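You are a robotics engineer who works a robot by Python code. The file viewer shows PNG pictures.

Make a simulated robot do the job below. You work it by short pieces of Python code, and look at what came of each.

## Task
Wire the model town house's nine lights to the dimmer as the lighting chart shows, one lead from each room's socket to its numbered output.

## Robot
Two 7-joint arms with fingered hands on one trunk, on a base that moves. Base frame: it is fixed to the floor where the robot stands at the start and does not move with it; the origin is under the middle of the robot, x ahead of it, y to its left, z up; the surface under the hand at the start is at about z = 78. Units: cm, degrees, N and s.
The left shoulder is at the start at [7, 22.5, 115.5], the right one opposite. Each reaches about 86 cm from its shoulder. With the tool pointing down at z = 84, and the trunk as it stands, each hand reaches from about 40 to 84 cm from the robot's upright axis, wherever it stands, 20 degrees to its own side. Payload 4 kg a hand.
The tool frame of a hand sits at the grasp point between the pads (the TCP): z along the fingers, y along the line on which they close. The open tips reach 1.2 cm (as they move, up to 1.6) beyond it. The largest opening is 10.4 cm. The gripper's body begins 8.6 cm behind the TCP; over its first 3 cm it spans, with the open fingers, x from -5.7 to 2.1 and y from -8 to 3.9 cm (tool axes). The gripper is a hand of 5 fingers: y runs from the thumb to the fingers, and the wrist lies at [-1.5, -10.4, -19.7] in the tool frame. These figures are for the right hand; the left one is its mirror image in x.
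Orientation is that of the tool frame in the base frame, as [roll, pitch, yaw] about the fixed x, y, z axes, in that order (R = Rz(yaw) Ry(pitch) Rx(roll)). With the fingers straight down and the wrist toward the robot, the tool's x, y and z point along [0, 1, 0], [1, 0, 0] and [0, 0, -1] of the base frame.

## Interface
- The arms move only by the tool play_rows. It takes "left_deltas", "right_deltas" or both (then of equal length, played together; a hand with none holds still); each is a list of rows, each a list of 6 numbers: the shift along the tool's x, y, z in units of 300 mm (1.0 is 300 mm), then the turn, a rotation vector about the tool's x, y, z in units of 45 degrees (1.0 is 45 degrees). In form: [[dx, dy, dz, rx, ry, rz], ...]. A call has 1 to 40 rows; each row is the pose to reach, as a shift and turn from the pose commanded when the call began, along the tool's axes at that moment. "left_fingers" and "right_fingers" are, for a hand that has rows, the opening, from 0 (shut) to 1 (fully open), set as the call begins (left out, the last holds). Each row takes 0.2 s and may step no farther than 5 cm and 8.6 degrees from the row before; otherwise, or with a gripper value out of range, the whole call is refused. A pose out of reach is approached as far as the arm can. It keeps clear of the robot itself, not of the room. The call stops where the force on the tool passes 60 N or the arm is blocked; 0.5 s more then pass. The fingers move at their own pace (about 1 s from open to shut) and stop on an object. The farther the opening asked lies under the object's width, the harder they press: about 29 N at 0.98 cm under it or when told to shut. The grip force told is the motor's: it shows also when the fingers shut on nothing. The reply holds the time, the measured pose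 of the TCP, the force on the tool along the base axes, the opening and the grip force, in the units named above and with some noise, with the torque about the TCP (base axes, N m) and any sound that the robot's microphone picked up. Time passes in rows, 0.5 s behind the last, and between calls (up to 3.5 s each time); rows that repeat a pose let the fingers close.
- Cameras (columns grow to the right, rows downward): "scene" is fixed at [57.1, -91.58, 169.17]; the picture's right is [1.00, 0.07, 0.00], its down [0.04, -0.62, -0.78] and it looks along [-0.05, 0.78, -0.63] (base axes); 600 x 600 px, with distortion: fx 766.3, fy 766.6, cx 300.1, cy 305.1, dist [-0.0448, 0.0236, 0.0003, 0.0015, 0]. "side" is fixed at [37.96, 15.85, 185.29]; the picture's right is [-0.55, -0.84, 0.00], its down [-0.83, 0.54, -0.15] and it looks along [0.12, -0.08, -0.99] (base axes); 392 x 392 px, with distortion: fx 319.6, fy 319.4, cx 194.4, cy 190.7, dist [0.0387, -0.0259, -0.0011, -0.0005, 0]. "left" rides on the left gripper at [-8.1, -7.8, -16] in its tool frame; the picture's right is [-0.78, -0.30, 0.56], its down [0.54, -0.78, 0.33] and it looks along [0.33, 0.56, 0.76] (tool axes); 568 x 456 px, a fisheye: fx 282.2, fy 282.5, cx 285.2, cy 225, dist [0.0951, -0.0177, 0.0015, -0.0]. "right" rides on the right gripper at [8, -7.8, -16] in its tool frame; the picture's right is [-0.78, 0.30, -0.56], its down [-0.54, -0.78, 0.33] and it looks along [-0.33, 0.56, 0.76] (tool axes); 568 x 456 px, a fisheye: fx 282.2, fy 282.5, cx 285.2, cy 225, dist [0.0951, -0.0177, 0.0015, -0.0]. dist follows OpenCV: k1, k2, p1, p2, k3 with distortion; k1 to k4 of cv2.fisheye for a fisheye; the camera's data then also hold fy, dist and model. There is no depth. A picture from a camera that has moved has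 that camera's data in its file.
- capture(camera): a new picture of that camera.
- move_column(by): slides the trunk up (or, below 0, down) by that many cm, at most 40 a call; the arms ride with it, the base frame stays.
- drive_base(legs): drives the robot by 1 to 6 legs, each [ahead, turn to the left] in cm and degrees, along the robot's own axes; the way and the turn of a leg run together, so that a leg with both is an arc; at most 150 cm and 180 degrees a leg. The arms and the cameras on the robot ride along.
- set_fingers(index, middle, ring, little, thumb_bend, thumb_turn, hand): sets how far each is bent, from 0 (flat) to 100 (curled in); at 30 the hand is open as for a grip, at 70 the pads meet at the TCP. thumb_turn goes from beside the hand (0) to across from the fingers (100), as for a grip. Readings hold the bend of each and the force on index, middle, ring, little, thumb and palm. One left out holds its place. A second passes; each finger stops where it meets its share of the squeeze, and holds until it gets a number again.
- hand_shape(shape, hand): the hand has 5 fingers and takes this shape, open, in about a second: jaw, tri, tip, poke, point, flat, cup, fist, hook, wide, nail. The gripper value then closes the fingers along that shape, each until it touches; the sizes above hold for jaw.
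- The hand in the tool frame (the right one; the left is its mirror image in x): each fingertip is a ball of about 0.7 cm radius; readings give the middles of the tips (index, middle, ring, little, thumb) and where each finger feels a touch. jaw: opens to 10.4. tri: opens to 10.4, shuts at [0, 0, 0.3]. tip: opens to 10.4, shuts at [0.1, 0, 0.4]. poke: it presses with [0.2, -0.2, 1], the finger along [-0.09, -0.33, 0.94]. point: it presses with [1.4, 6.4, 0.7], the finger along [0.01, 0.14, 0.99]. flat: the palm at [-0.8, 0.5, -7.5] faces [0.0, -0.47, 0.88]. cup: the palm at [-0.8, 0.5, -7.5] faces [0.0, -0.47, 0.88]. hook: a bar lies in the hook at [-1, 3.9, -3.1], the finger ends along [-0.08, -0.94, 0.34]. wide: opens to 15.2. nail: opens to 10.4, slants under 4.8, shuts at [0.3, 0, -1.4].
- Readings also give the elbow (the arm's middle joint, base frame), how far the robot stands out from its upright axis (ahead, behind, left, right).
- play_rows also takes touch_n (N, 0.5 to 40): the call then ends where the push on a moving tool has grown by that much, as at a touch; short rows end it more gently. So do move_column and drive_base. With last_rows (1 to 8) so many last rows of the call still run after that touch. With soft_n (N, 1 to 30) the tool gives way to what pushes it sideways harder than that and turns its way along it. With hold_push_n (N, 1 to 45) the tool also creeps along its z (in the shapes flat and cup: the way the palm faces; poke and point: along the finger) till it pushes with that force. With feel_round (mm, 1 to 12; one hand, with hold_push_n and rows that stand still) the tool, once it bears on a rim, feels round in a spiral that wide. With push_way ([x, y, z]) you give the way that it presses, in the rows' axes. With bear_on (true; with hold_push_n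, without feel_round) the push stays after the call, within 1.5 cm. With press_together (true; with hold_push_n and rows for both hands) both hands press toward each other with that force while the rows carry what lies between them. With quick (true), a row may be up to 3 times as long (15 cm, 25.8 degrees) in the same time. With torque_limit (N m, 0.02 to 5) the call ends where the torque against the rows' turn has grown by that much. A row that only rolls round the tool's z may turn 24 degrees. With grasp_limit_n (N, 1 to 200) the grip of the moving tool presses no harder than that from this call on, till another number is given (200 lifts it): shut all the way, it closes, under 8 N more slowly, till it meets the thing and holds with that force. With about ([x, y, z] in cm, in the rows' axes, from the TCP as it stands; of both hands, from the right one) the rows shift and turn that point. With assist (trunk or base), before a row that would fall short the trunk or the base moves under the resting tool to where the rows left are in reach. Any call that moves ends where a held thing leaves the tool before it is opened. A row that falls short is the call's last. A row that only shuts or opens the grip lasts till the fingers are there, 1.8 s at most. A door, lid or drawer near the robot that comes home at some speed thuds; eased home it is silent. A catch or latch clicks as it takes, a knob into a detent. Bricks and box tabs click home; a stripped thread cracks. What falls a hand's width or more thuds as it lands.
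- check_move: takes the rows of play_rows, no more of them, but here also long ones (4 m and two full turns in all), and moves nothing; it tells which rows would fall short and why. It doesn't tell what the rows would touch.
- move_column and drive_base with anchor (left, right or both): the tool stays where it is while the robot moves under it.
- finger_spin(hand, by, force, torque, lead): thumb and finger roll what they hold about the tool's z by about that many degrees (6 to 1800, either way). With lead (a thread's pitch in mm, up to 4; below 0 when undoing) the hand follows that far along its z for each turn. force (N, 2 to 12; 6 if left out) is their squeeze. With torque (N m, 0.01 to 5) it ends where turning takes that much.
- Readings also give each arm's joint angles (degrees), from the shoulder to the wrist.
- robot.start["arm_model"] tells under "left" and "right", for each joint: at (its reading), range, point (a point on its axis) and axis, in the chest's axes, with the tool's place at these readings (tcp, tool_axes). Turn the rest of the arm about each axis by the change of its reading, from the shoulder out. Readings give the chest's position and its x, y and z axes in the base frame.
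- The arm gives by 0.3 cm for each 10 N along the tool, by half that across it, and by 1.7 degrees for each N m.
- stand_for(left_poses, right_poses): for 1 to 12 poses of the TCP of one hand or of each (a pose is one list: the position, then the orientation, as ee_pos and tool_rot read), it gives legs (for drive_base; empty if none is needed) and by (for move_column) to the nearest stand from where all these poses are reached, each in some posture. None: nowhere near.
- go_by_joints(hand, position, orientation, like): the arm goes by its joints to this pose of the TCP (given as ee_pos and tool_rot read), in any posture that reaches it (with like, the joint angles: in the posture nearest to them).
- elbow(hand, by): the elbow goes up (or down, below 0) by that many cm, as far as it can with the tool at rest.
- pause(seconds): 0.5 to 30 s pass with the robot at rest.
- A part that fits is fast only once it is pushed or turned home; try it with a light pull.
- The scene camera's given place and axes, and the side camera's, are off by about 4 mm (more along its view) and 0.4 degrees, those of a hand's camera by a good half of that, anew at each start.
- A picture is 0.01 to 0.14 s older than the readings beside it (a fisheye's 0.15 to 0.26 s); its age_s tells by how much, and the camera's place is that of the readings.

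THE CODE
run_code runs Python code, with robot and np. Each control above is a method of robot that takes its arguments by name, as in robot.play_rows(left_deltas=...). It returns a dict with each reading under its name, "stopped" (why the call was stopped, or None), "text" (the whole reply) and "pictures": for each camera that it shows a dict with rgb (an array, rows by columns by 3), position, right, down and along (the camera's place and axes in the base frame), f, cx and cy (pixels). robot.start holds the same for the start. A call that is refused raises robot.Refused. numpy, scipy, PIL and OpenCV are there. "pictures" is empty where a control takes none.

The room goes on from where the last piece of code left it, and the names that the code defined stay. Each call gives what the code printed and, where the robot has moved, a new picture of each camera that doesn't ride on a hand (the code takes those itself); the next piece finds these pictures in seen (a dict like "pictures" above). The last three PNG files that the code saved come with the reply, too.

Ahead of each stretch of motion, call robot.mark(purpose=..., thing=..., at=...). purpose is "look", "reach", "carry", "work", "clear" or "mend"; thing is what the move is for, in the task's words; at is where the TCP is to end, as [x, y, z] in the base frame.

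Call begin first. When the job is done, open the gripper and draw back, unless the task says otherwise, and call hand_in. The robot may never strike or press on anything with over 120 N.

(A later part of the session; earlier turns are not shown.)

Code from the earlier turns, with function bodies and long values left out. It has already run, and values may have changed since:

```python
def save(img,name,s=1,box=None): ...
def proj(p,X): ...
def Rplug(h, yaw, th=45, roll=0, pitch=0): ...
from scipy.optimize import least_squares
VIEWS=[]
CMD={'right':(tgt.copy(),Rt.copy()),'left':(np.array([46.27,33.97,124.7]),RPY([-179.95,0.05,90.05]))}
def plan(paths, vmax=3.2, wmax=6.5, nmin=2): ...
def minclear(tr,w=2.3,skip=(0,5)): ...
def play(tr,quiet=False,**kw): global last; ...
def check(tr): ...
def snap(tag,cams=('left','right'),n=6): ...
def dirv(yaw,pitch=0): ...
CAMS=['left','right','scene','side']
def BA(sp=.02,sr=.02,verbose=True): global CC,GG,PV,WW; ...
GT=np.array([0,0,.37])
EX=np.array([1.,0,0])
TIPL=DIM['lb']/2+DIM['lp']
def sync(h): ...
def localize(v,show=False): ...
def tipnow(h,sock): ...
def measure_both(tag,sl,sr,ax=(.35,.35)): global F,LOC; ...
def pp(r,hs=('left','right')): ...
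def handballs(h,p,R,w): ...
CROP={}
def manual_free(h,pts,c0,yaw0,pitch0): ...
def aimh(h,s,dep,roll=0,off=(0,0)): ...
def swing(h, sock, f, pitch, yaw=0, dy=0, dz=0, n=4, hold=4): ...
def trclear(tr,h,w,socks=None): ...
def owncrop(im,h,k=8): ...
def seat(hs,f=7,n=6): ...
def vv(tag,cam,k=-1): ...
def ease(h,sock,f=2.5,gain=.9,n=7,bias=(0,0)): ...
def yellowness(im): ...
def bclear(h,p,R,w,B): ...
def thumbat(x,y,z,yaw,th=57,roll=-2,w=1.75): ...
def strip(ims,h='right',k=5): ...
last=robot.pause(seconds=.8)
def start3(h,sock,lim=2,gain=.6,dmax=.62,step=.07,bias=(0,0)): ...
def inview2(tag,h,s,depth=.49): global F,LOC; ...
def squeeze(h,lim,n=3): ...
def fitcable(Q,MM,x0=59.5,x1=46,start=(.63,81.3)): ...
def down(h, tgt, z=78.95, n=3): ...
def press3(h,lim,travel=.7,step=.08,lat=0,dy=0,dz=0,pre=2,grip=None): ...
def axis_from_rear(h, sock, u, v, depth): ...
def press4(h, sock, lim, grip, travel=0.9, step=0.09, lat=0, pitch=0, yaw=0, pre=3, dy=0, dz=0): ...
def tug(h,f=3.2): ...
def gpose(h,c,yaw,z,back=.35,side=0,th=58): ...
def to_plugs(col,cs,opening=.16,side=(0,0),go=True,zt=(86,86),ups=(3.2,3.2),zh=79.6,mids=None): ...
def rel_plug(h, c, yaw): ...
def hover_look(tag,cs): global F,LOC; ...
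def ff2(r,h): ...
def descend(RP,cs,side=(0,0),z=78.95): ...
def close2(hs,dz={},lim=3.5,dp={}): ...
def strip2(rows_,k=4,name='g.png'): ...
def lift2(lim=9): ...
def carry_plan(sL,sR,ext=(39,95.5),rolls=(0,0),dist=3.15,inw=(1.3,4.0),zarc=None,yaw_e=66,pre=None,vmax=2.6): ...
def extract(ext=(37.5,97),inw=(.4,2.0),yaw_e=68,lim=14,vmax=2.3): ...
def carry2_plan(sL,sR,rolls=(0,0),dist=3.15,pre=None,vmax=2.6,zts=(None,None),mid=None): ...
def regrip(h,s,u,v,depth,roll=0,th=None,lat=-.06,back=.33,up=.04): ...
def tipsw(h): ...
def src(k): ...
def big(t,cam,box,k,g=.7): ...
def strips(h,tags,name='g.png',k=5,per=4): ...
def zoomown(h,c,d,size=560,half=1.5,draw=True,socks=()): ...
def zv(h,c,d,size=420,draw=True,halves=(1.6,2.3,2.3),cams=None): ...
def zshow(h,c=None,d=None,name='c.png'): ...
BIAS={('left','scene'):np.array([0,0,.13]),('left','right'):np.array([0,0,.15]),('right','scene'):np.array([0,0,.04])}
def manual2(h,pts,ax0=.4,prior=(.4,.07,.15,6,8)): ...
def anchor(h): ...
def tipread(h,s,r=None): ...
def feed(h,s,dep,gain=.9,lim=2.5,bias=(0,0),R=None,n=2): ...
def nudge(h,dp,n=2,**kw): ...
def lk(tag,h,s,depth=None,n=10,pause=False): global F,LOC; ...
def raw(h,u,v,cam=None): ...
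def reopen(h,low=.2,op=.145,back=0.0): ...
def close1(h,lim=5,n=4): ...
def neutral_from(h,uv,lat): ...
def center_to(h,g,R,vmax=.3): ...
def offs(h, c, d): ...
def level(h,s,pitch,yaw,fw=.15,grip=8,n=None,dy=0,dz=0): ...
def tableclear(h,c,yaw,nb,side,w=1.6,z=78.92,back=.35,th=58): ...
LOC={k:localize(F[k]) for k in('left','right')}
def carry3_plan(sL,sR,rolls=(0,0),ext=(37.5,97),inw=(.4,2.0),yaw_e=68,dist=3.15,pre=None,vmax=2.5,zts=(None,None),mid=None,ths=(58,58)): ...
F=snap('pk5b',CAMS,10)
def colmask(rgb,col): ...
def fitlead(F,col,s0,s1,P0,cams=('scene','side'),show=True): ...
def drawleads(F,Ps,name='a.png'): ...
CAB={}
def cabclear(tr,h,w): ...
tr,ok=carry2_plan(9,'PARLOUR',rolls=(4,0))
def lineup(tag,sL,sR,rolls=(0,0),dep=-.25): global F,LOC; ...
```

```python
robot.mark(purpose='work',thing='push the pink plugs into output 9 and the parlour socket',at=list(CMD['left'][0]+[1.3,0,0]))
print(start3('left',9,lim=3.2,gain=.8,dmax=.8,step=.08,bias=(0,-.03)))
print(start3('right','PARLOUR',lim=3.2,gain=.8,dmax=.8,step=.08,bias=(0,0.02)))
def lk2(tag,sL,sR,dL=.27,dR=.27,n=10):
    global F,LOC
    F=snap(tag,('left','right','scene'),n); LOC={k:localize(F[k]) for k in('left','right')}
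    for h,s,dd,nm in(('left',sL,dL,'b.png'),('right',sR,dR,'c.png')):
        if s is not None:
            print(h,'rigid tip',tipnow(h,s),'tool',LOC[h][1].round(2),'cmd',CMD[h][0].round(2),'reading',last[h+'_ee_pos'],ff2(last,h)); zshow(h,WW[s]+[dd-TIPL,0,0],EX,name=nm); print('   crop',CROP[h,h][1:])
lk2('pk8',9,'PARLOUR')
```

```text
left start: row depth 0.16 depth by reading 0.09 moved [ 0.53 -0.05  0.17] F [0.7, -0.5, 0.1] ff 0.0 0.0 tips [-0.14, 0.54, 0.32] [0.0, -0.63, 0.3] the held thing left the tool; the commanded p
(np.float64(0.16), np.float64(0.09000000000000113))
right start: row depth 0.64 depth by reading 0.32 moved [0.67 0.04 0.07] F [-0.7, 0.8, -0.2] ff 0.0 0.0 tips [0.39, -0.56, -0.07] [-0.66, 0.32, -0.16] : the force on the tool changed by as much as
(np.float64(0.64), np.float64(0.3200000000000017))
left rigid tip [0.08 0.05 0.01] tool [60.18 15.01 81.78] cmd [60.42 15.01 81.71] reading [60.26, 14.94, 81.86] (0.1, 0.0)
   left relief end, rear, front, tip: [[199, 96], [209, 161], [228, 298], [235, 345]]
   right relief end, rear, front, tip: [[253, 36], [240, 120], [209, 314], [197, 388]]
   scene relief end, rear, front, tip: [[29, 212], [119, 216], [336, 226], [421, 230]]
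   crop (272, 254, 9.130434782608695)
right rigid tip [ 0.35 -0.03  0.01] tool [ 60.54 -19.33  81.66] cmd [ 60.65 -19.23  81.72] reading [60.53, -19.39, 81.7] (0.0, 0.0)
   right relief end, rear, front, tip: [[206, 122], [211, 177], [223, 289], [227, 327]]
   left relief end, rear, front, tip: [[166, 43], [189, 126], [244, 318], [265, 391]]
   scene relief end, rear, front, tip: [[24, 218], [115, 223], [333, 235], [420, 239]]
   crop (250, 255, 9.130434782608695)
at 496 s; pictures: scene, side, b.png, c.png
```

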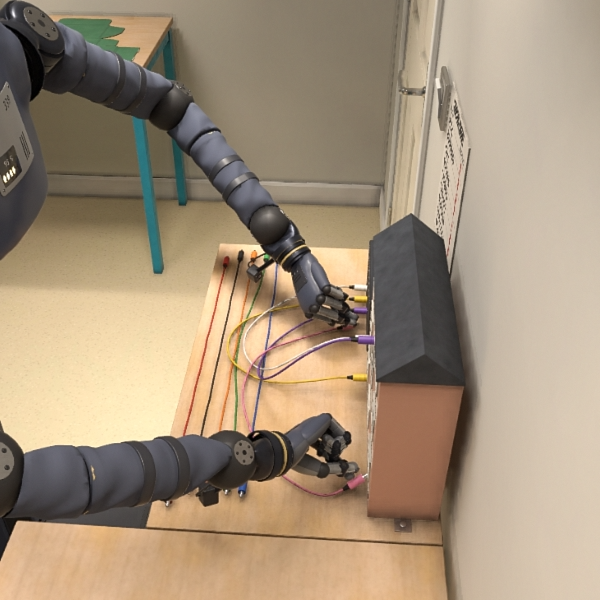

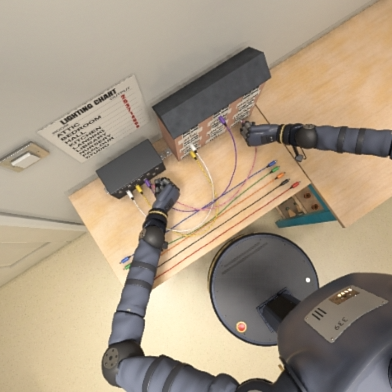

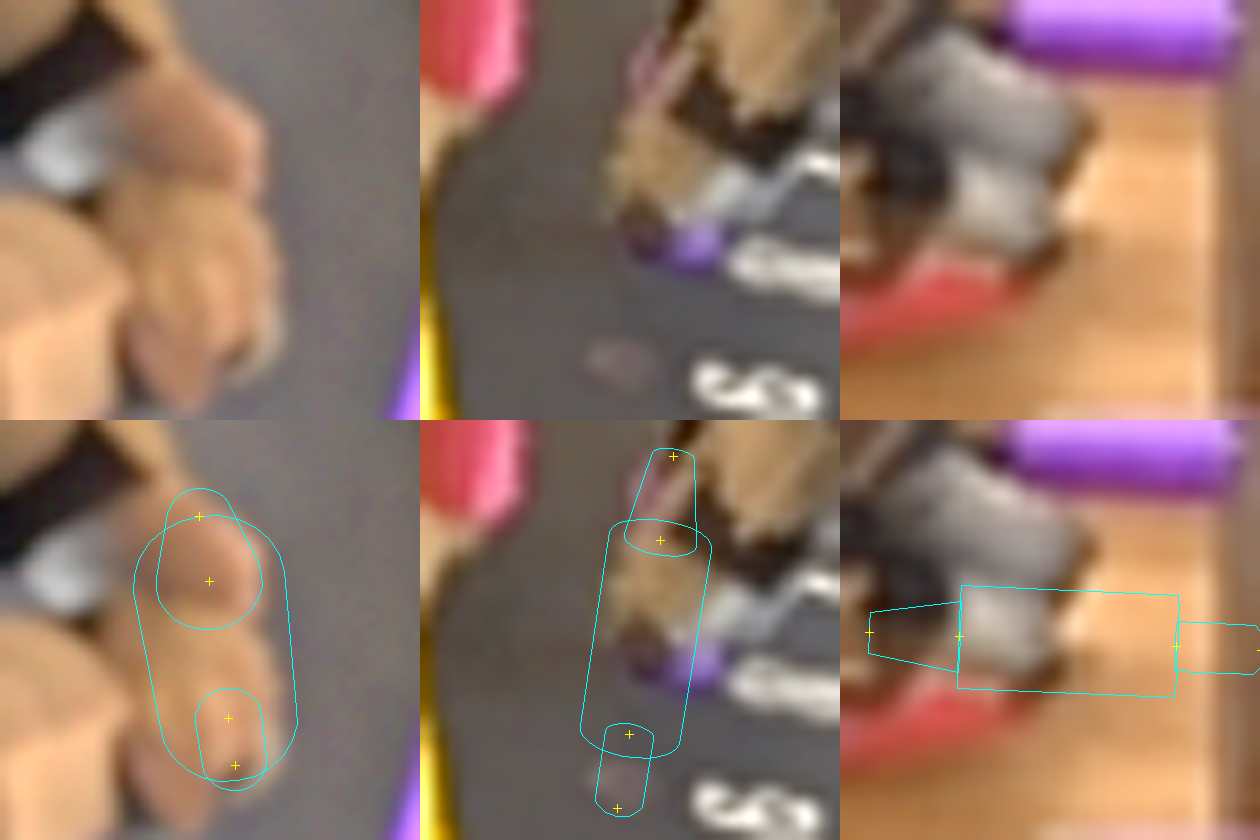

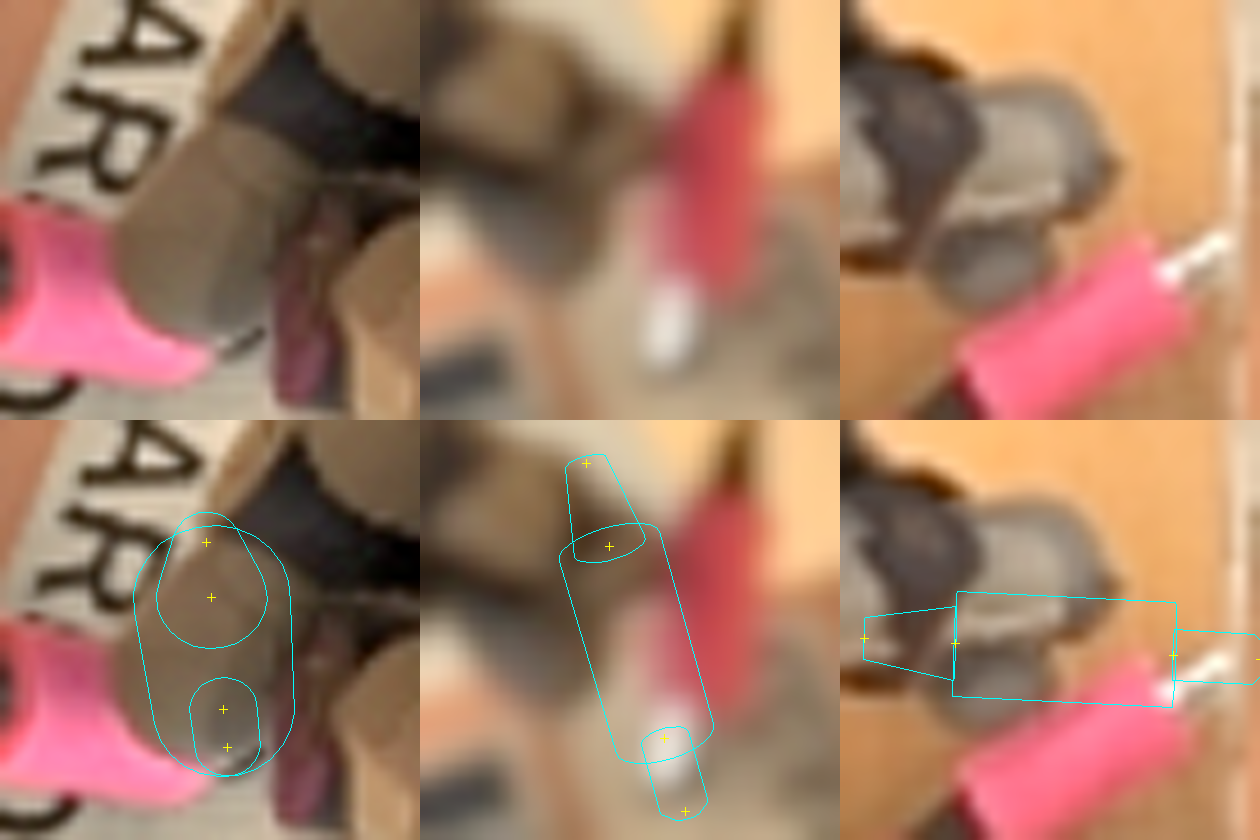

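```python
tl=[v['tag'] for v in VIEWS if v['cam']=='right']; print([t for t in tl if t.startswith('w')])
strips('right',['w28','w29','w30','w31','w32','w33','w34','w39','w40','w41','w42','w46','w47','w57','w63','w64','w66','w67','k6','k8'],k=4,per=5)
```

```text
['way1', 'w1', 'w3', 'w4', 'w0', 'w1', 'w2', 'w3', 'w4', 'w5', 'w6', 'w7', 'w8', 'w9', 'w10', 'w11', 'w12', 'w13', 'w14', 'w14b', 'w15', 'w16', 'w17', 'w18', 'w19', 'w20', 'w21', 'w22', 'w23', 'w24', 'w25', 'w26', 'w27', 'w28', 'w29', 'w30', 'w31', 'w32', 'w33', 'w34', 'w35', 'w36', 'w37', 'w38', 'w39', 'w40', 'w41', 'w42', 'w43', 'w43', 'w43', 'w44', 'w45', 'w46', 'w47', 'w48', 'w49', 'w50', 'w51', 'w52', 'w53', 'w54', 'w55', 'w56', 'w57', 'w58', 'w59', 'w60', 'w61', 'w62', 'w63', 'w64', 'w65', 'w66', 'w67', 'w68', 'w69', 'w70', 'w71', 'w72', 'w73', 'w74', 'w75', 'w76', 'w77', 'w78', 'w79']
at 496 s; pictures: g.png
```

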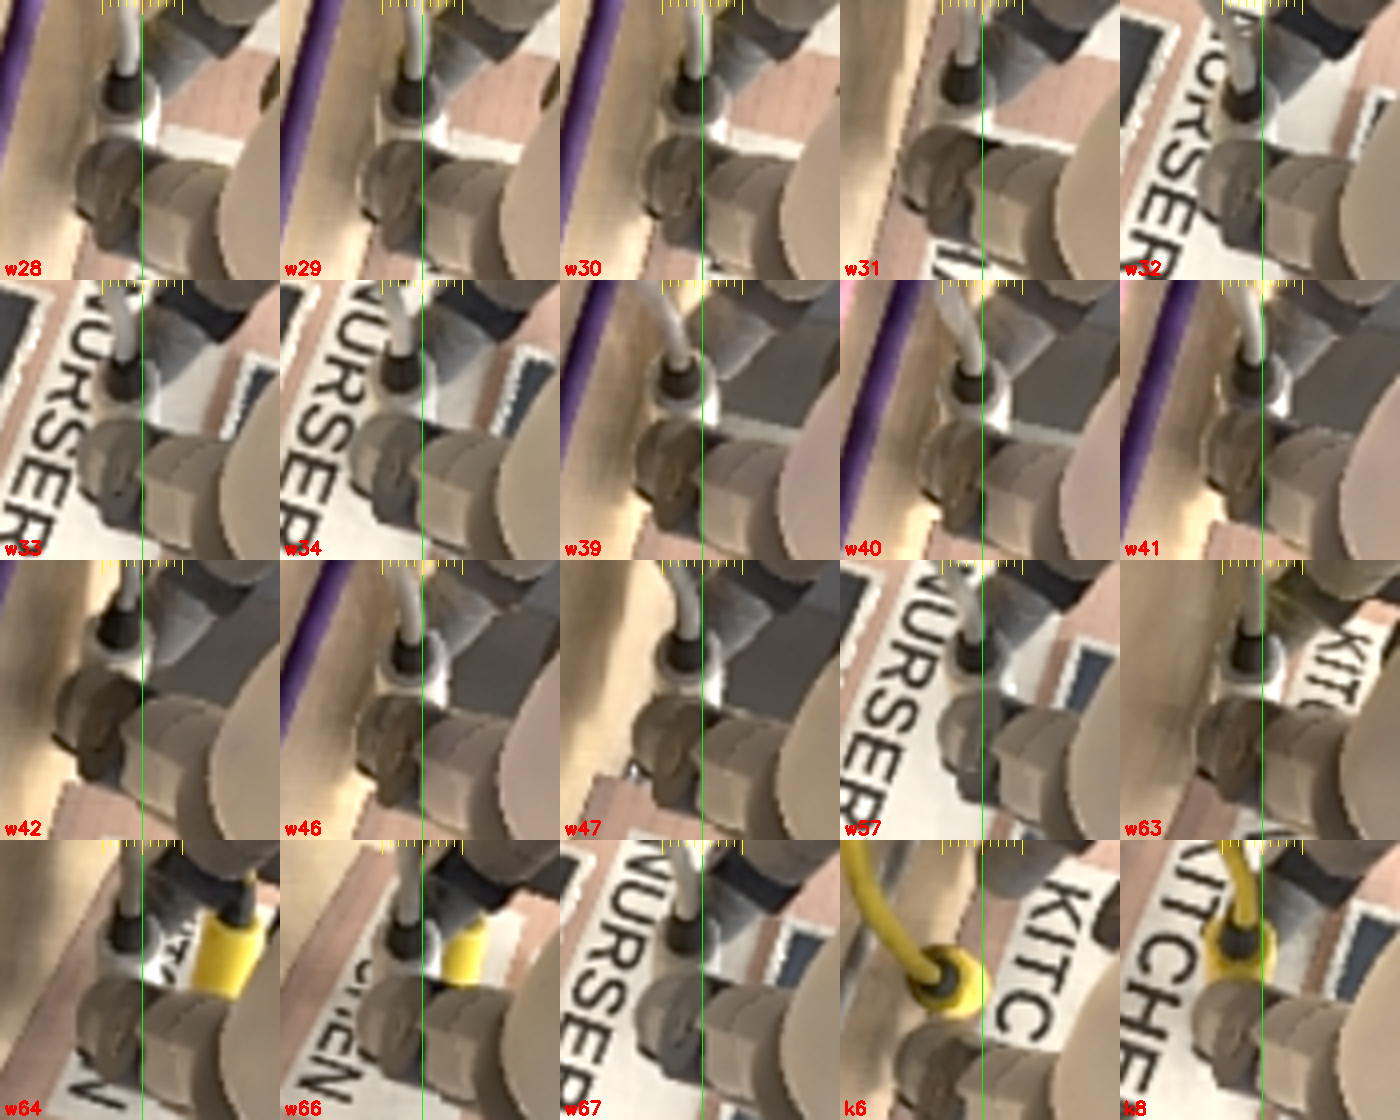

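```python
F=snap('pk9',CAMS,10); LOC={k:localize(F[k]) for k in('left','right')}
dR=dirv(10,38); cR=WW['PARLOUR']+dR*(.15-TIPL)
save(np.vstack([zv('right',cR,dR,halves=(3,3,3),draw=False),zv('right',cR,dR,halves=(3,3,3))]),'c.png')
cL=np.array([59,15.6,78.57]); dL=dirv(10)
save(np.vstack([zv('left',cL,dL,halves=(3.5,3.5,3.5),draw=False),zv('left',cL,dL,halves=(3.5,3.5,3.5))]),'b.png')
save(np.hstack([F['left']['rgb'],F['right']['rgb']]),'h.png'); tipsw('right'); tipsw('left')
```

```text
right relief end, rear, front, tip: [[115, 164], [167, 190], [282, 246], [322, 265]]
   left relief end, rear, front, tip: [[284, 77], [257, 142], [192, 297], [168, 357]]
   scene relief end, rear, front, tip: [[97, 285], [152, 253], [286, 177], [339, 146]]
   left relief end, rear, front, tip: [[210, 131], [213, 177], [218, 273], [220, 306]]
   right relief end, rear, front, tip: [[231, 105], [227, 159], [216, 283], [212, 330]]
   scene relief end, rear, front, tip: [[99, 229], [156, 225], [293, 215], [347, 212]]
tool [ 60.55 -19.33  81.66] cmd [ 60.65 -19.23  81.72] G [ 60.85 -19.34  81.45] tips world [ 60.23 -19.87  81.39] [ 60.81 -19.02  82.3 ] mid [ 60.52 -19.44  81.84]
tool [60.18 15.01 81.78] cmd [60.42 15.01 81.71] G [60.5  15.   81.58] tips world [60.39 14.62 81.38] [60.51 15.42 81.71] mid [60.45 15.02 81.54]
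at 496 s; pictures: c.png, b.png, h.png
```

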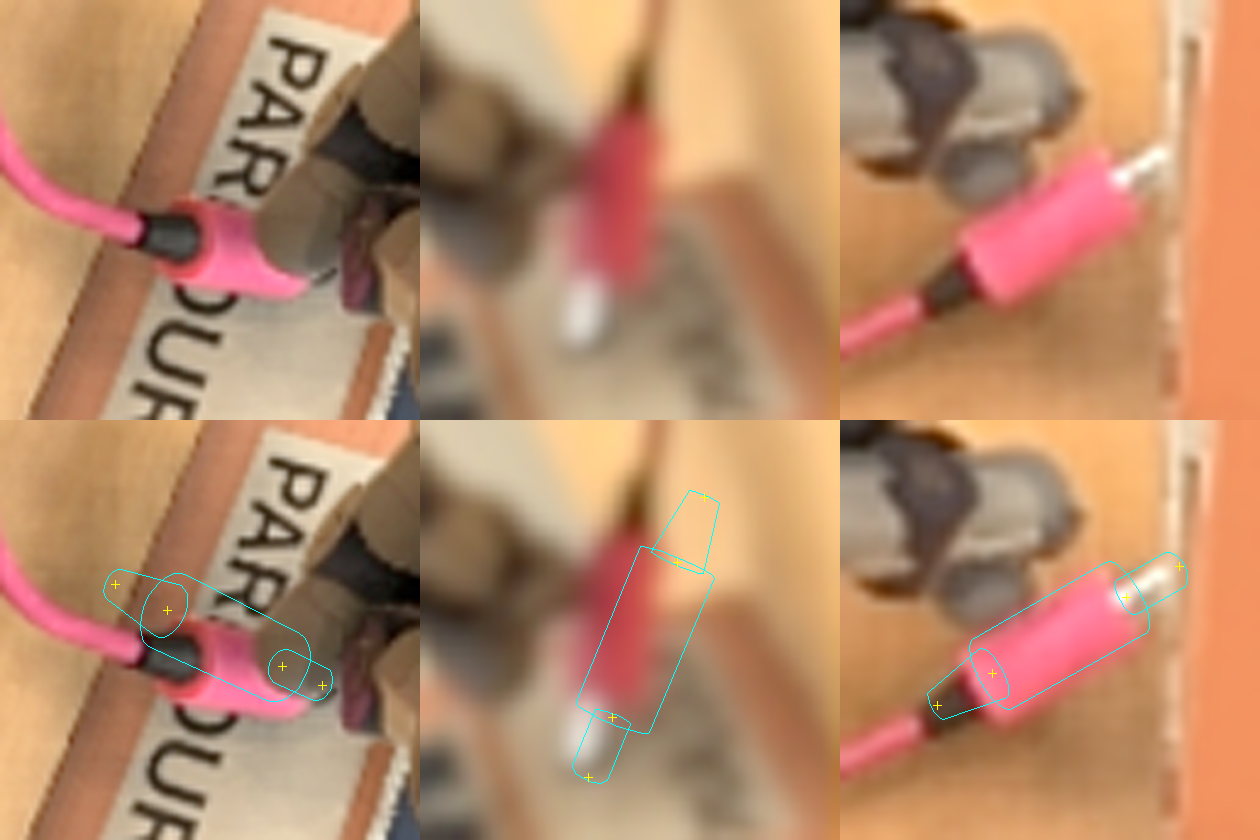

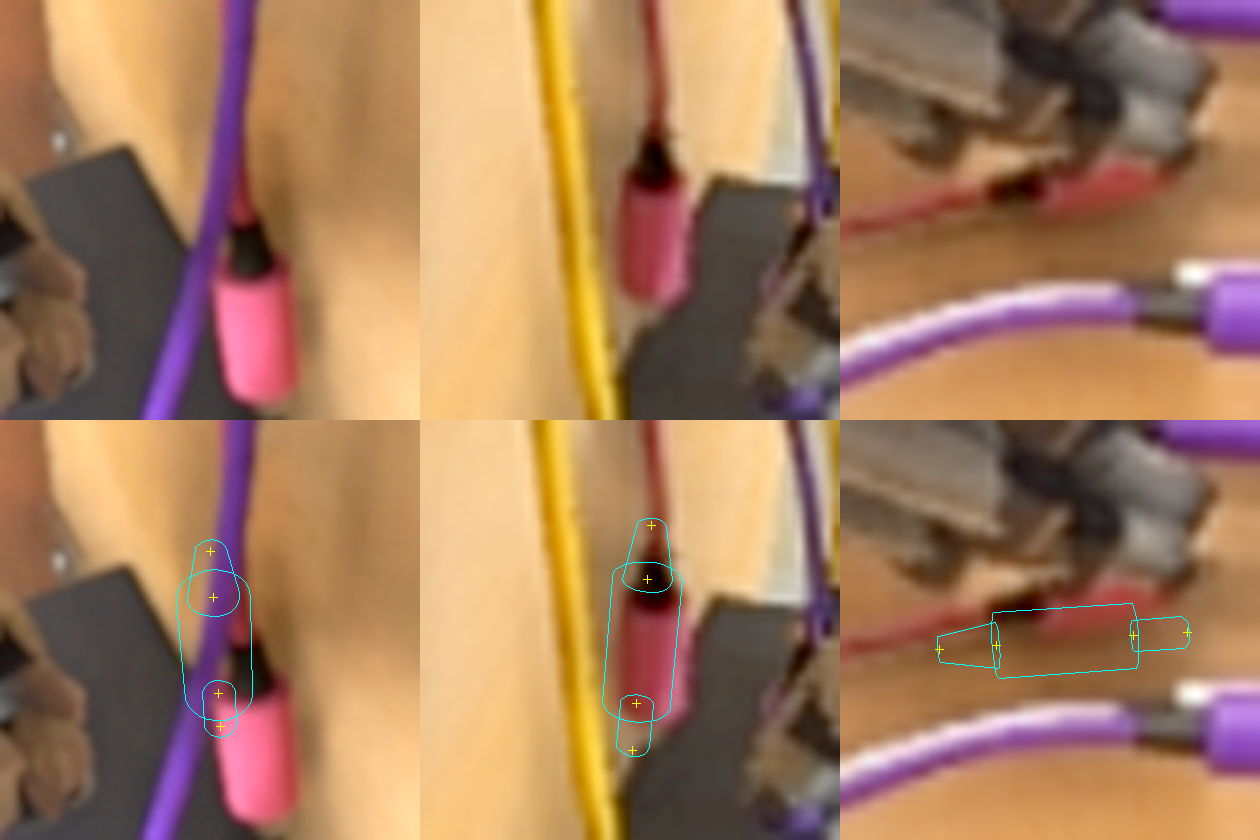

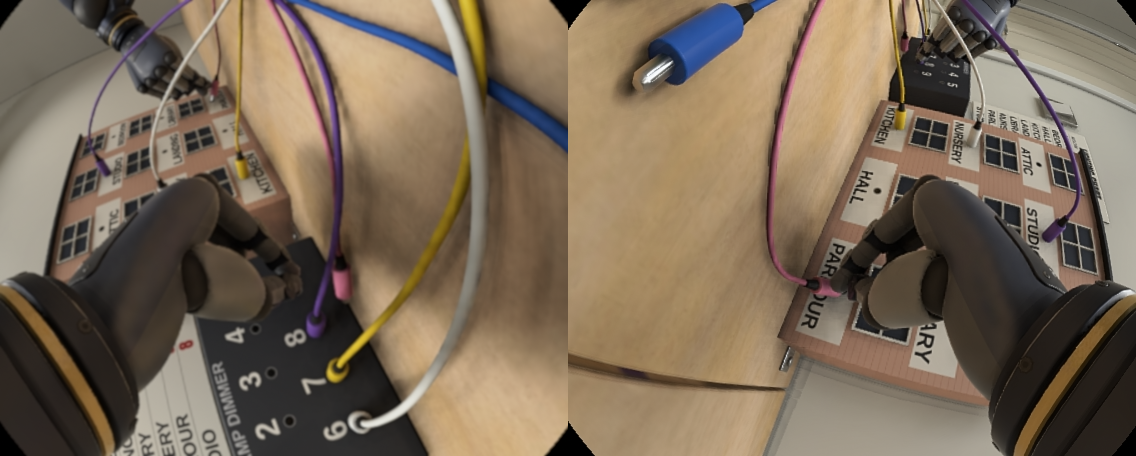

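```python
cR,dR=manual_free('right',[('right',-1.2,185,240,3),('right',-2.2,140,228,5),('right',1.2,292,267,8),('left',-1.2,208,125,8),('left',-2.2,220,65,8),('left',1.2,178,280,8),('scene',-1.2,145,268,4),('scene',-2.2,88,300,5),('scene',1.2,283,180,4),('scene',2.0,328,153,6)],cR,20,35)
cL,dL=manual_free('left',[('left',-1.2,252,278,3),('left',-2.2,245,222,5),('left',1.2,262,378,5),('right',-1.2,227,180,6),('right',-2.2,229,140,6),('right',1.2,226,288,6),('scene',-1.2,202,197,6),('scene',-2.2,150,198,6)],cL,15,0)
save(np.vstack([zv('right',cR,dR,halves=(3,3,3)),zv('left',cL,dL,halves=(3,3,3))]),'c.png')
```

```text
res [ 0.1  0.3 -0.9  0.2 -0.2 -0.3  0.1  0.3  0.6 -0.7 -0.7  1.5 -0.5 -0.7 -0.7  0.1  0.2  0.1  0.5 -0.2 -0.1 -0.5  0.4  0.  -0.3] c [ 61.37 -20.08  80.49] yaw,pitch 20.5 29.1 tip [ 63.13 -19.42  81.54]
res [ 0.5 -2.   0.7  0.   0.3  0.1  0.5  0.6  0.3 -0.4  0.3  0.   1.3 -2.5  1.  -0.7  0.8  1.5 -0.1  0.3  0.1] c [59.85 17.13 78.52] yaw,pitch 20.5 1.4 tip [61.86 17.88 78.57]
   right relief end, rear, front, tip: [[121, 195], [171, 207], [276, 231], [313, 239]]
   left relief end, rear, front, tip: [[258, 70], [242, 139], [206, 303], [192, 368]]
   scene relief end, rear, front, tip: [[95, 301], [153, 265], [294, 180], [350, 147]]
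   left relief end, rear, front, tip: [[202, 110], [208, 167], [220, 291], [224, 334]]
   right relief end, rear, front, tip: [[225, 102], [224, 157], [221, 283], [220, 330]]
   scene relief end, rear, front, tip: [[84, 253], [148, 239], [301, 206], [361, 194]]
at 496 s; pictures: c.png
```

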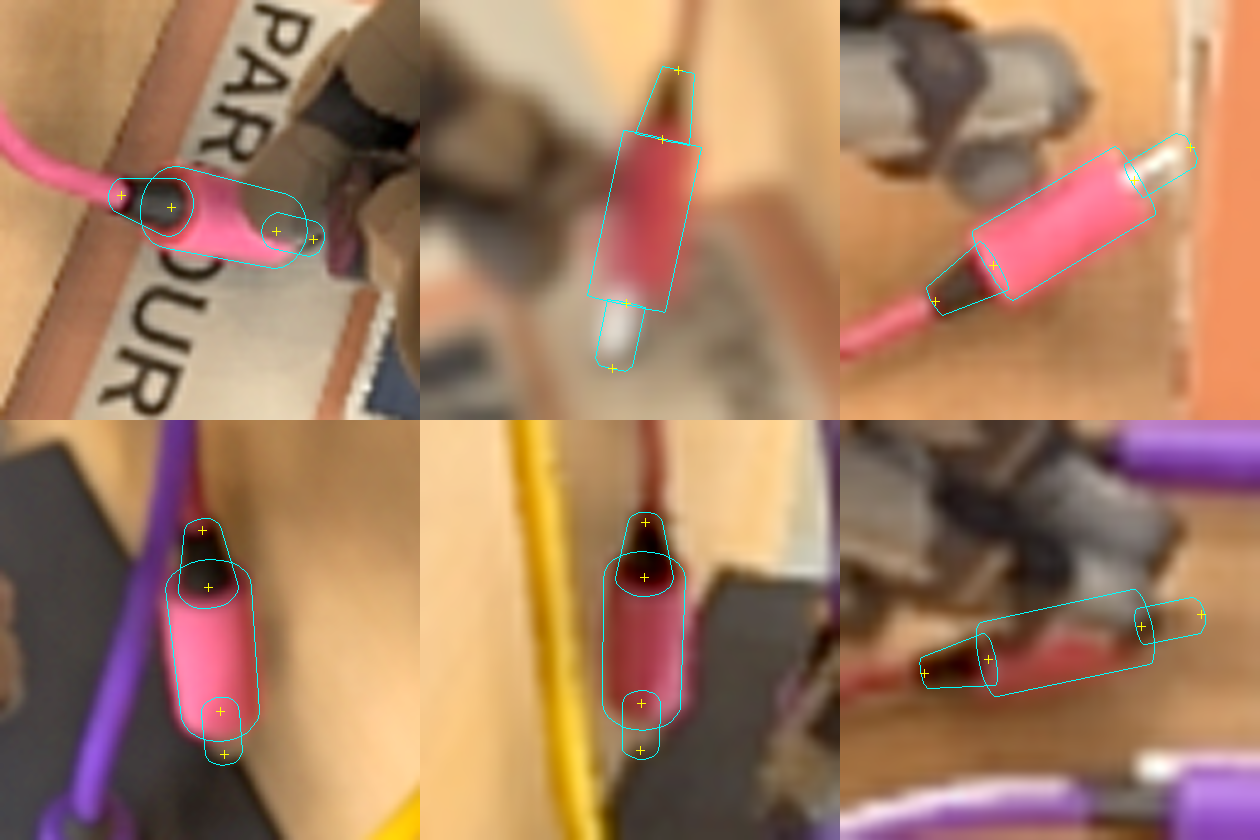

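```python
sync('left'); sync('right')
pl,Rl=CMD['left']; pr,Rr=CMD['right']
gL=gpose('left',cL,30,78.97,back=.35)
WL=[(pl+[-.4,-.1,-.1],Rplug('left',6,58,3)),(gL[0]+[.35,-1.45,1.55],Rplug('left',24,58,1)),(gL[0]+[.2,-.55,.85],gL[1]),(gL[0]+[0,0,.15],gL[1])]
WR=[(pr+[-.05,0,.45],Rr),(pr+[-.15,-.15,.6],Rplug('right',6,60,0)),(pr+[-.15,-.45,.5],Rplug('right',14,61,0)),(pr+[-.1,-.7,.3],Rplug('right',18,61,0))]
tr=plan({'left':WL,'right':WR},vmax=.6,wmax=4)
for h in tr: tr[h].append(tr[h][-1])
print(len(tr['left']),check(tr),minclear(tr,1.6),trclear(tr,'left',1.6),cabclear(tr,'left',1.6))
def plugdist(tr,h,c,d,w):
    B=np.array([np.r_[c+d*s,.57] for s in np.linspace(-.9,.9,7)]+[np.r_[c+d*s,.3] for s in(1.5,1.9,-1.5,-1.9)]); o=[]
    for p,R in tr[h]:
        P,r=handballs(h,p,R,w); o.append(round(float((np.linalg.norm(P[:,None]-B[None,:,:3],axis=2)-r[:,None]-B[None,:,3]).min()),2))
    return o
print(plugdist(tr,'left',cL,dL,1.7),plugdist(tr,'right',cR,dR,1.7))
```

```text
15 every row is in reach {'left': {'dimmer': (2.48, 1, 10), 'table': (0.81, 1, 13)}, 'right': {'house': (2.43, 6, 13), 'table': (3.28, 25, 13)}} (-0.59, 8, 'cable', 13) {'purple': (-0.79, 13, [56.0, 18.0, 80.0]), 'yellow': (1.13, 14, [40.0, 14.0, 79.0])}
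[1.96, 1.93, 1.88, 1.82, 1.69, 1.45, 1.16, 0.83, 0.52, 0.26, 0.13, 0.09, 0.12, 0.18, 0.18] [0.21, 0.32, 0.44, 0.52, 0.56, 0.6, 0.63, 0.64, 0.65, 0.64, 0.64, 0.64, 0.62, 0.61, 0.61]
at 496 s; pictures: scene, side
```

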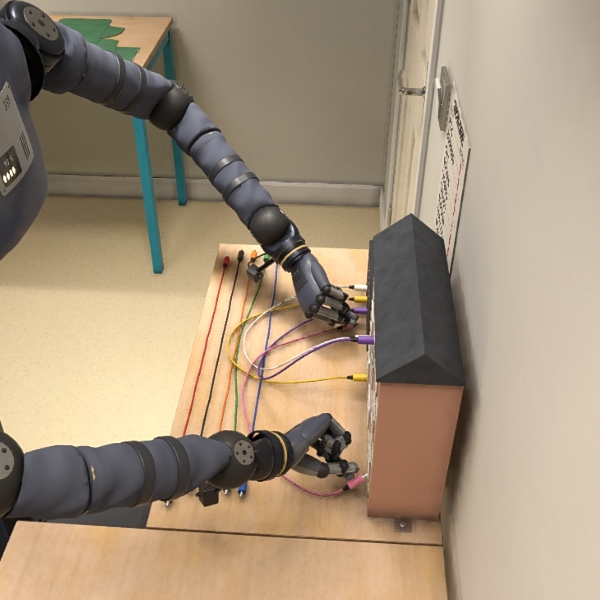

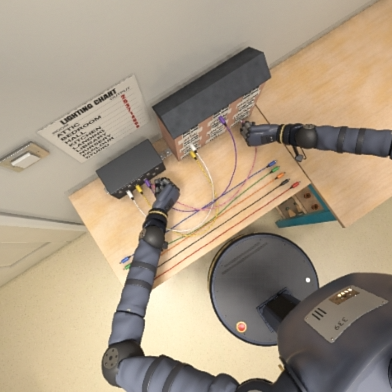

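```python
robot.mark(purpose='mend',thing='take hold of both pink plugs again',at=list(tr['left'][-1][0]))
r=play(tr,left_fingers=.16,right_fingers=.165,grasp_limit_n=3.5,touch_n=4,quiet=True); pp(r)
F=snap('pk10',('left','right','scene'),10); LOC={k:localize(F[k]) for k in('left','right')}
for h in('left','right'): tipsw(h)
offs('left',cL,dL); offs('right',cR,dR)
zshow('left',cL,dL,'b.png'); zshow('right',cR,dR)
```

```text
left pos [59.51, 16.75, 79.04] w 1.67 g 0.1 ff 0.0 0.0 ang None tips [-0.1, 1.53, 0.37] [-0.01, -1.56, 0.32] F [-0.5, -0.8, -0.3] None
right pos [60.26, -20.02, 81.93] w 1.47 g 0.1 ff 0.0 0.1 ang None tips [-0.03, 1.54, 0.37] [0.05, -1.64, 0.29] F [0.2, 0.2, -0.2] None
tool [59.49 16.63 79.19] cmd [59.31 16.73 79.12] G [59.76 16.79 78.99] tips world [60.47 15.44 78.91] [58.94 18.12 79.01] mid [59.71 16.78 78.96]
tool [ 60.35 -19.99  81.98] cmd [ 60.45 -20.03  81.96] G [ 60.66 -19.89  81.8 ] tips world [ 60.2  -18.42  81.82] [ 61.06 -21.48  81.8 ] mid [ 60.63 -19.95  81.81]
   plug from G: across -0.28 (want .04) up -0.47 (want -.05) pinch behind middle 0.19
   plug from G: across -0.38 (want .04) up -1.45 (want -.05) pinch behind middle -0.11
   left relief end, rear, front, tip: [[229, 151], [222, 191], [207, 271], [202, 298]]
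   right relief end, rear, front, tip: [[251, 57], [236, 133], [201, 307], [187, 373]]
   scene relief end, rear, front, tip: [[46, 266], [129, 248], [329, 206], [407, 189]]
   right relief end, rear, front, tip: [[101, 98], [167, 165], [308, 304], [357, 352]]
   scene relief end, rear, front, tip: [[59, 329], [135, 283], [320, 171], [394, 127]]
at 499 s; pictures: scene, side, b.png, c.png
```

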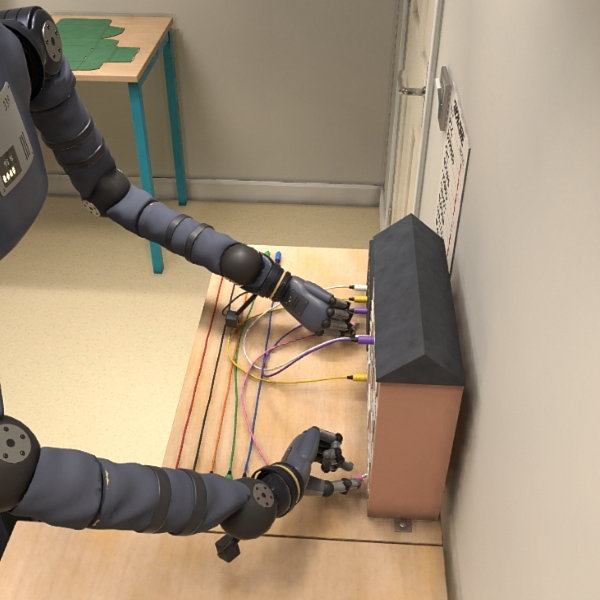

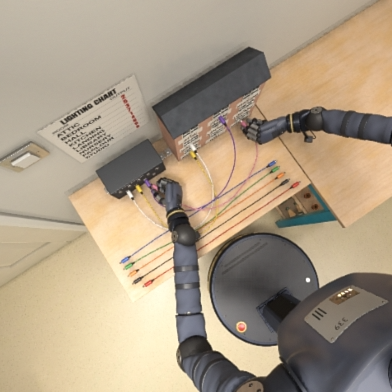

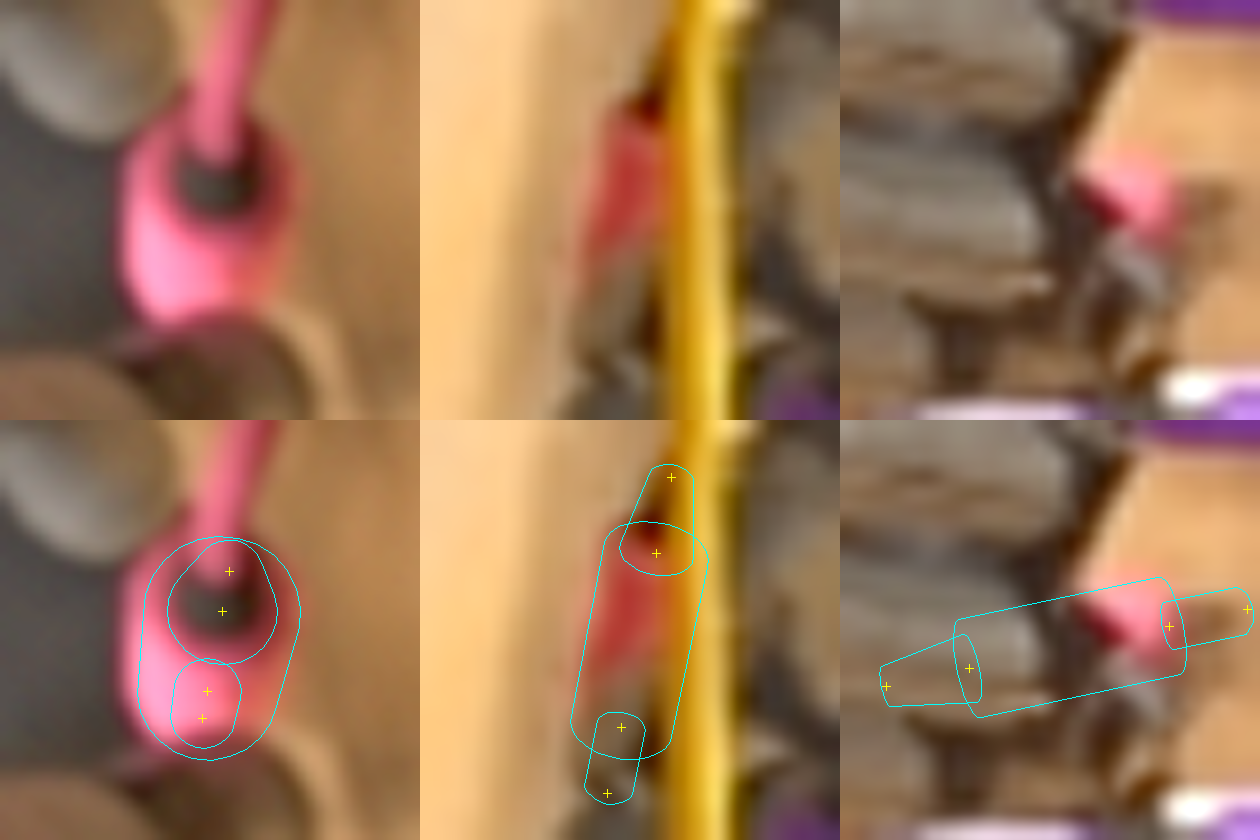

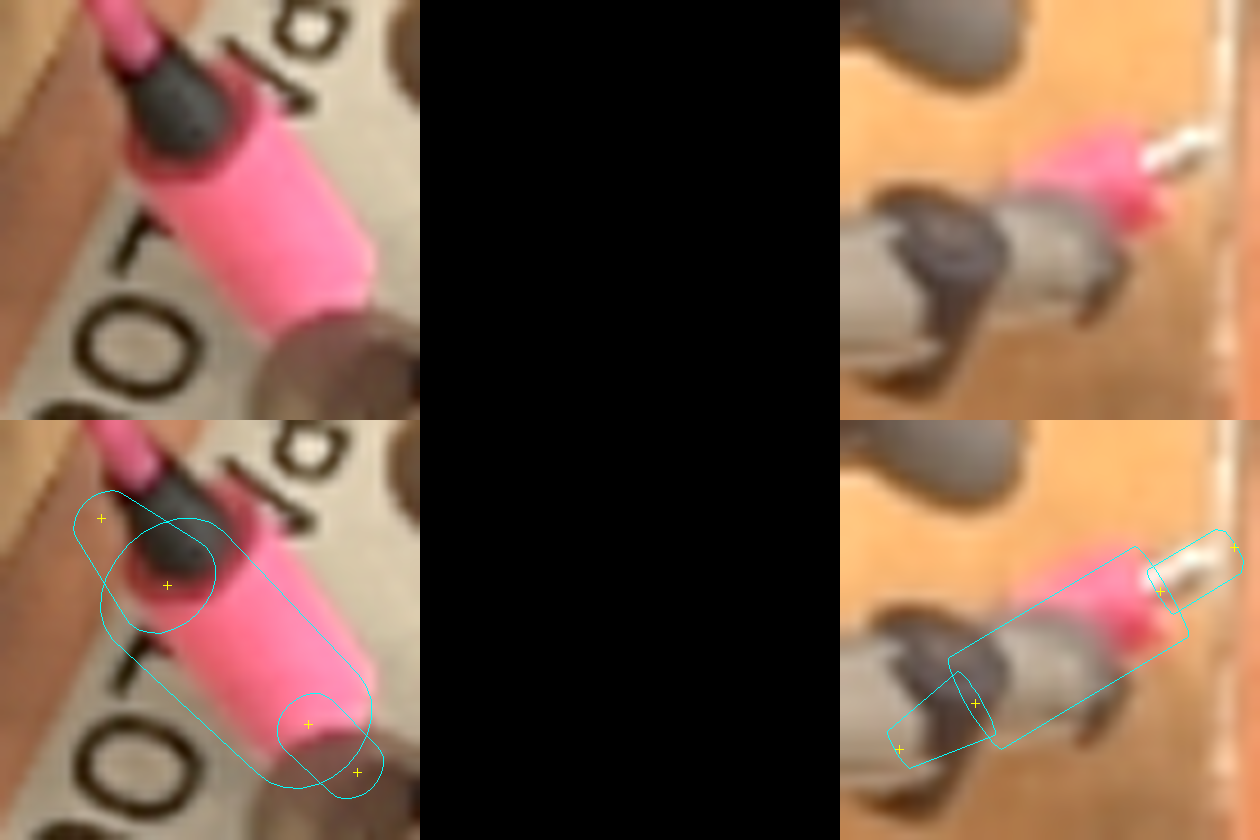

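```python
def fit_mouth(h,s,pts,yaw0=0,pitch0=10,dep0=.22):
    o=WW[s]+[.08,0,0]
    def par(x): d=dirv(yaw0+x[0],pitch0+x[1]); return o+[0,x[3],x[4]]+d*(dep0-.08+x[2]-TIPL),d
    def f(x):
        c,d=par(x); e=[]
        for cam,sx,u,v,sg in pts:
            qq,u0,v0,k=CROP[h,cam]; e+=list((((proj(qq,c+d*sx+BIAS.get((h,cam),0))-[u0,v0]+.5)*k-.5)-[u%420,v%420])/sg)
        return np.r_[e,x/np.array([20,20,.08,.04,.05])]
    r=least_squares(f,np.zeros(5)); c,d=par(r.x); print('res',r.fun.round(1),'c',c.round(2),'yaw,pitch',round(yaw0+r.x[0],1),round(pitch0+r.x[1],1),'depth',round(dep0+r.x[2],2),'rear-axis',(c-d*1.2-WW[s])[1:].round(2)); return c,d
cR,dR=fit_mouth('right','PARLOUR',[('right',-1.2,188,115,3),('right',-2.2,135,45,6),('right',1.2,305,283,8),('scene',1.2,312,172,4),('scene',1.9,370,143,6)],14,26,.15)
h='right'; sync(h); Rr=Rplug(h,14,61,0); g=cR-dR*.35+[0,0,.05]-Rr[:,1]*.04; print(minclear({h:[(g-Rr@GT,Rr)]},1.6))
center_to(h,g,Rr,vmax=.45)
F=snap('pk11',('left','right','scene'),10); LOC={k:localize(F[k]) for k in('left','right')}; tipsw(h); offs(h,cR,dR); zshow(h,cR,dR)
```

```text
res [-0.1  0.7  0.2 -0.9 -1.  -0.4  0.1 -1.1 -0.  -0.2  0.  -0.1 -0.8 -0.5 -0.2] c [ 61.22 -19.86  80.43] yaw,pitch 14.8 24.7 depth 0.09 rear-axis [-0.8 -1.4]
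{'right': {'house': (2.47, 6, 0), 'table': (1.83, 25, 0)}}
move G [ 0.26 -0.09 -1.47]
(0.1, 0.0)
tool [ 60.62 -20.1   80.52] cmd [ 60.61 -20.06  80.51] G [ 60.94 -20.02  80.34] tips world [ 60.58 -18.53  80.37] [ 61.24 -21.64  80.34] mid [ 60.91 -20.08  80.35]
   plug from G: across 0.09 (want .04) up -0.05 (want -.05) pinch behind middle 0.32
   right relief end, rear, front, tip: [[133, 90], [181, 160], [281, 305], [316, 356]]
   scene relief end, rear, front, tip: [[47, 308], [129, 271], [325, 183], [403, 148]]
at 500 s; pictures: scene, side, c.png
```

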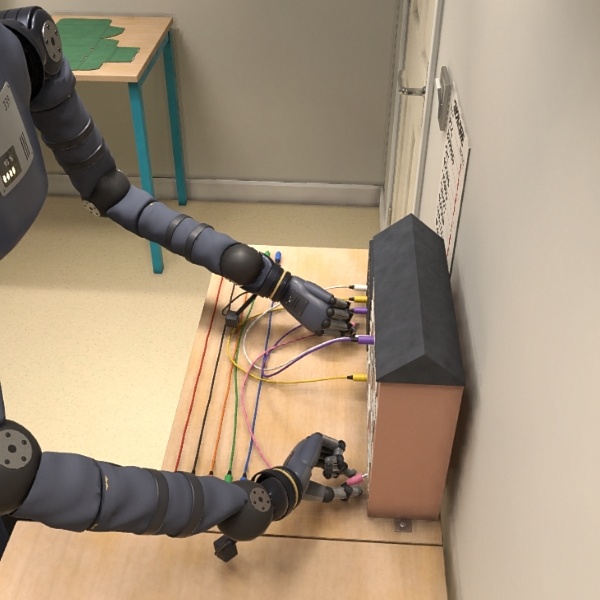

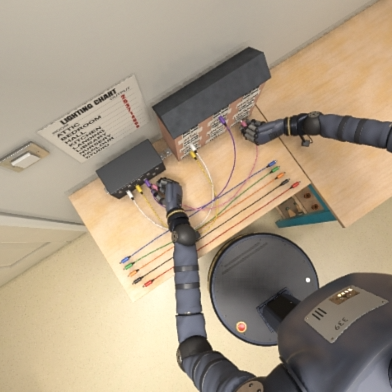

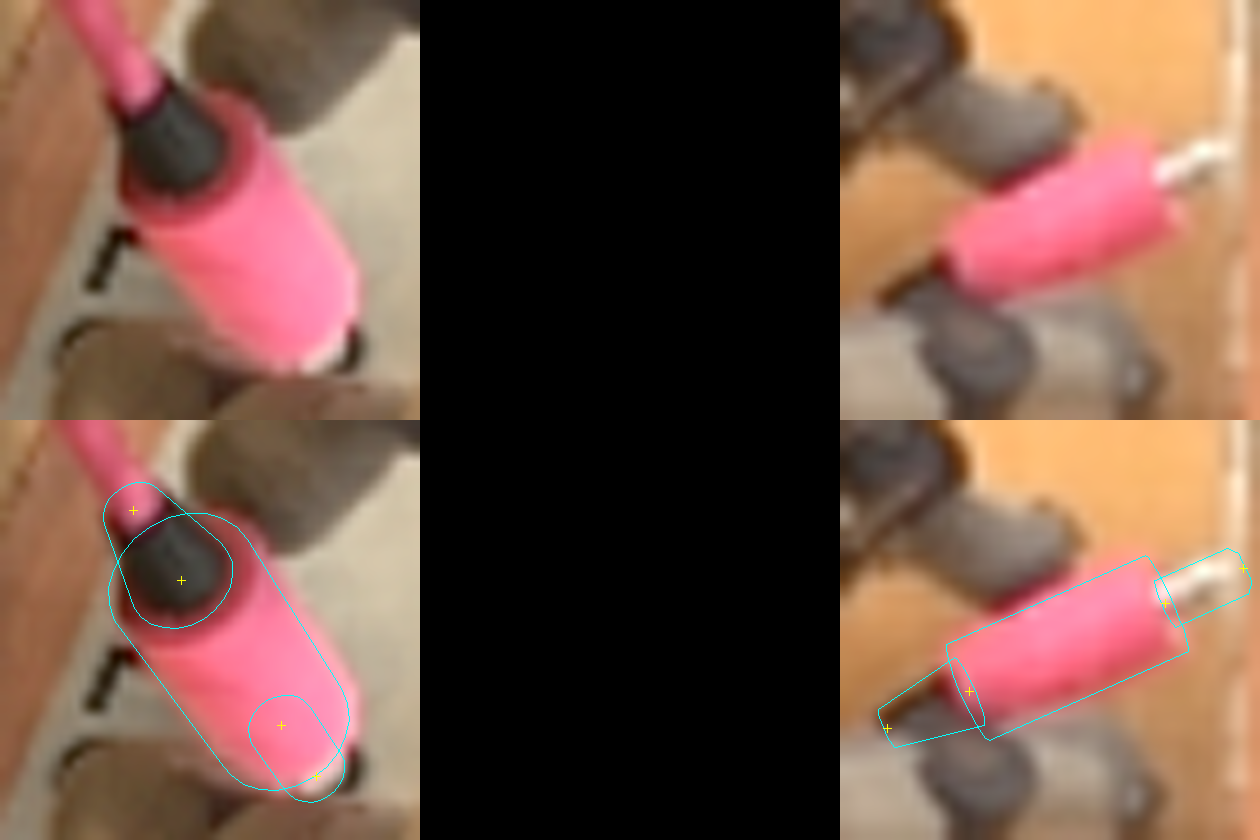

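```python
sync('left'); pl,Rl=CMD['left']; pr,Rr=CMD['right']
play({'left':[(pl-Rl[:,1]*.12-dirv(30)*.12+[0,0,-.3],Rl)]*2,'right':[(pr+[0,0,.05]+Rr[:,1]*.04,Rr)]*2},quiet=True); print(ff2(last,'left'))
r=play({h:[CMD[h]]*5 for h in('left','right')},grasp_limit_n=4,left_fingers=0.0,right_fingers=0.0,quiet=True); pp(r)
F=snap('pk12',('left','right','scene'),10); LOC={k:localize(F[k]) for k in('left','right')}
for h in('left','right'): tipsw(h)
offs('left',cL,dL); offs('right',cR,dR)
zshow('left',cL,dL,'b.png'); zshow('right',cR,dR); print(CROP['left','left'][1:],CROP['right','right'][1:])
```

```text
(0.1, 0.7)
left pos [59.12, 16.78, 79.1] w 0.04 g 3.2 ff 8.3 5.7 ang [32, 15] tips [-0.05, 1.27, 0.49] [0.1, -1.07, 0.44] F [0.1, -0.53, 2.23] None
right pos [60.69, -20.0, 80.44] w 0.31 g 4.1 ff 5.4 5.1 ang [-13, 13] tips [0.08, 1.15, 0.46] [-0.04, -1.24, 0.27] F [-0.13, 0.06, 0.04] None
tool [59.22 16.71 78.97] cmd [59.32 16.68 78.83] G [59.49 16.86 78.78] tips world [60.19 15.8  78.68] [59.06 17.85 78.82] mid [59.63 16.82 78.75]
tool [ 60.66 -19.93  80.58] cmd [ 60.6  -20.02  80.56] G [ 60.98 -19.85  80.4 ] tips world [ 60.74 -18.72  80.29] [ 61.22 -21.07  80.49] mid [ 60.98 -19.89  80.39]
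   plug from G: across -0.12 (want .04) up -0.27 (want -.05) pinch behind middle 0.42
   plug from G: across -0.07 (want .04) up -0.07 (want -.05) pinch behind middle 0.22
   left relief end, rear, front, tip: [[228, 148], [223, 187], [212, 267], [209, 294]]
   right relief end, rear, front, tip: [[252, 74], [237, 145], [201, 309], [187, 371]]
   scene relief end, rear, front, tip: [[46, 266], [129, 248], [329, 206], [407, 189]]
   right relief end, rear, front, tip: [[131, 97], [177, 164], [275, 304], [309, 352]]
   scene relief end, rear, front, tip: [[47, 308], [129, 271], [325, 183], [403, 148]]
(269, 254, 9.130434782608695) (249, 255, 8.75)
at 503 s; pictures: scene, side, b.png, c.png
```

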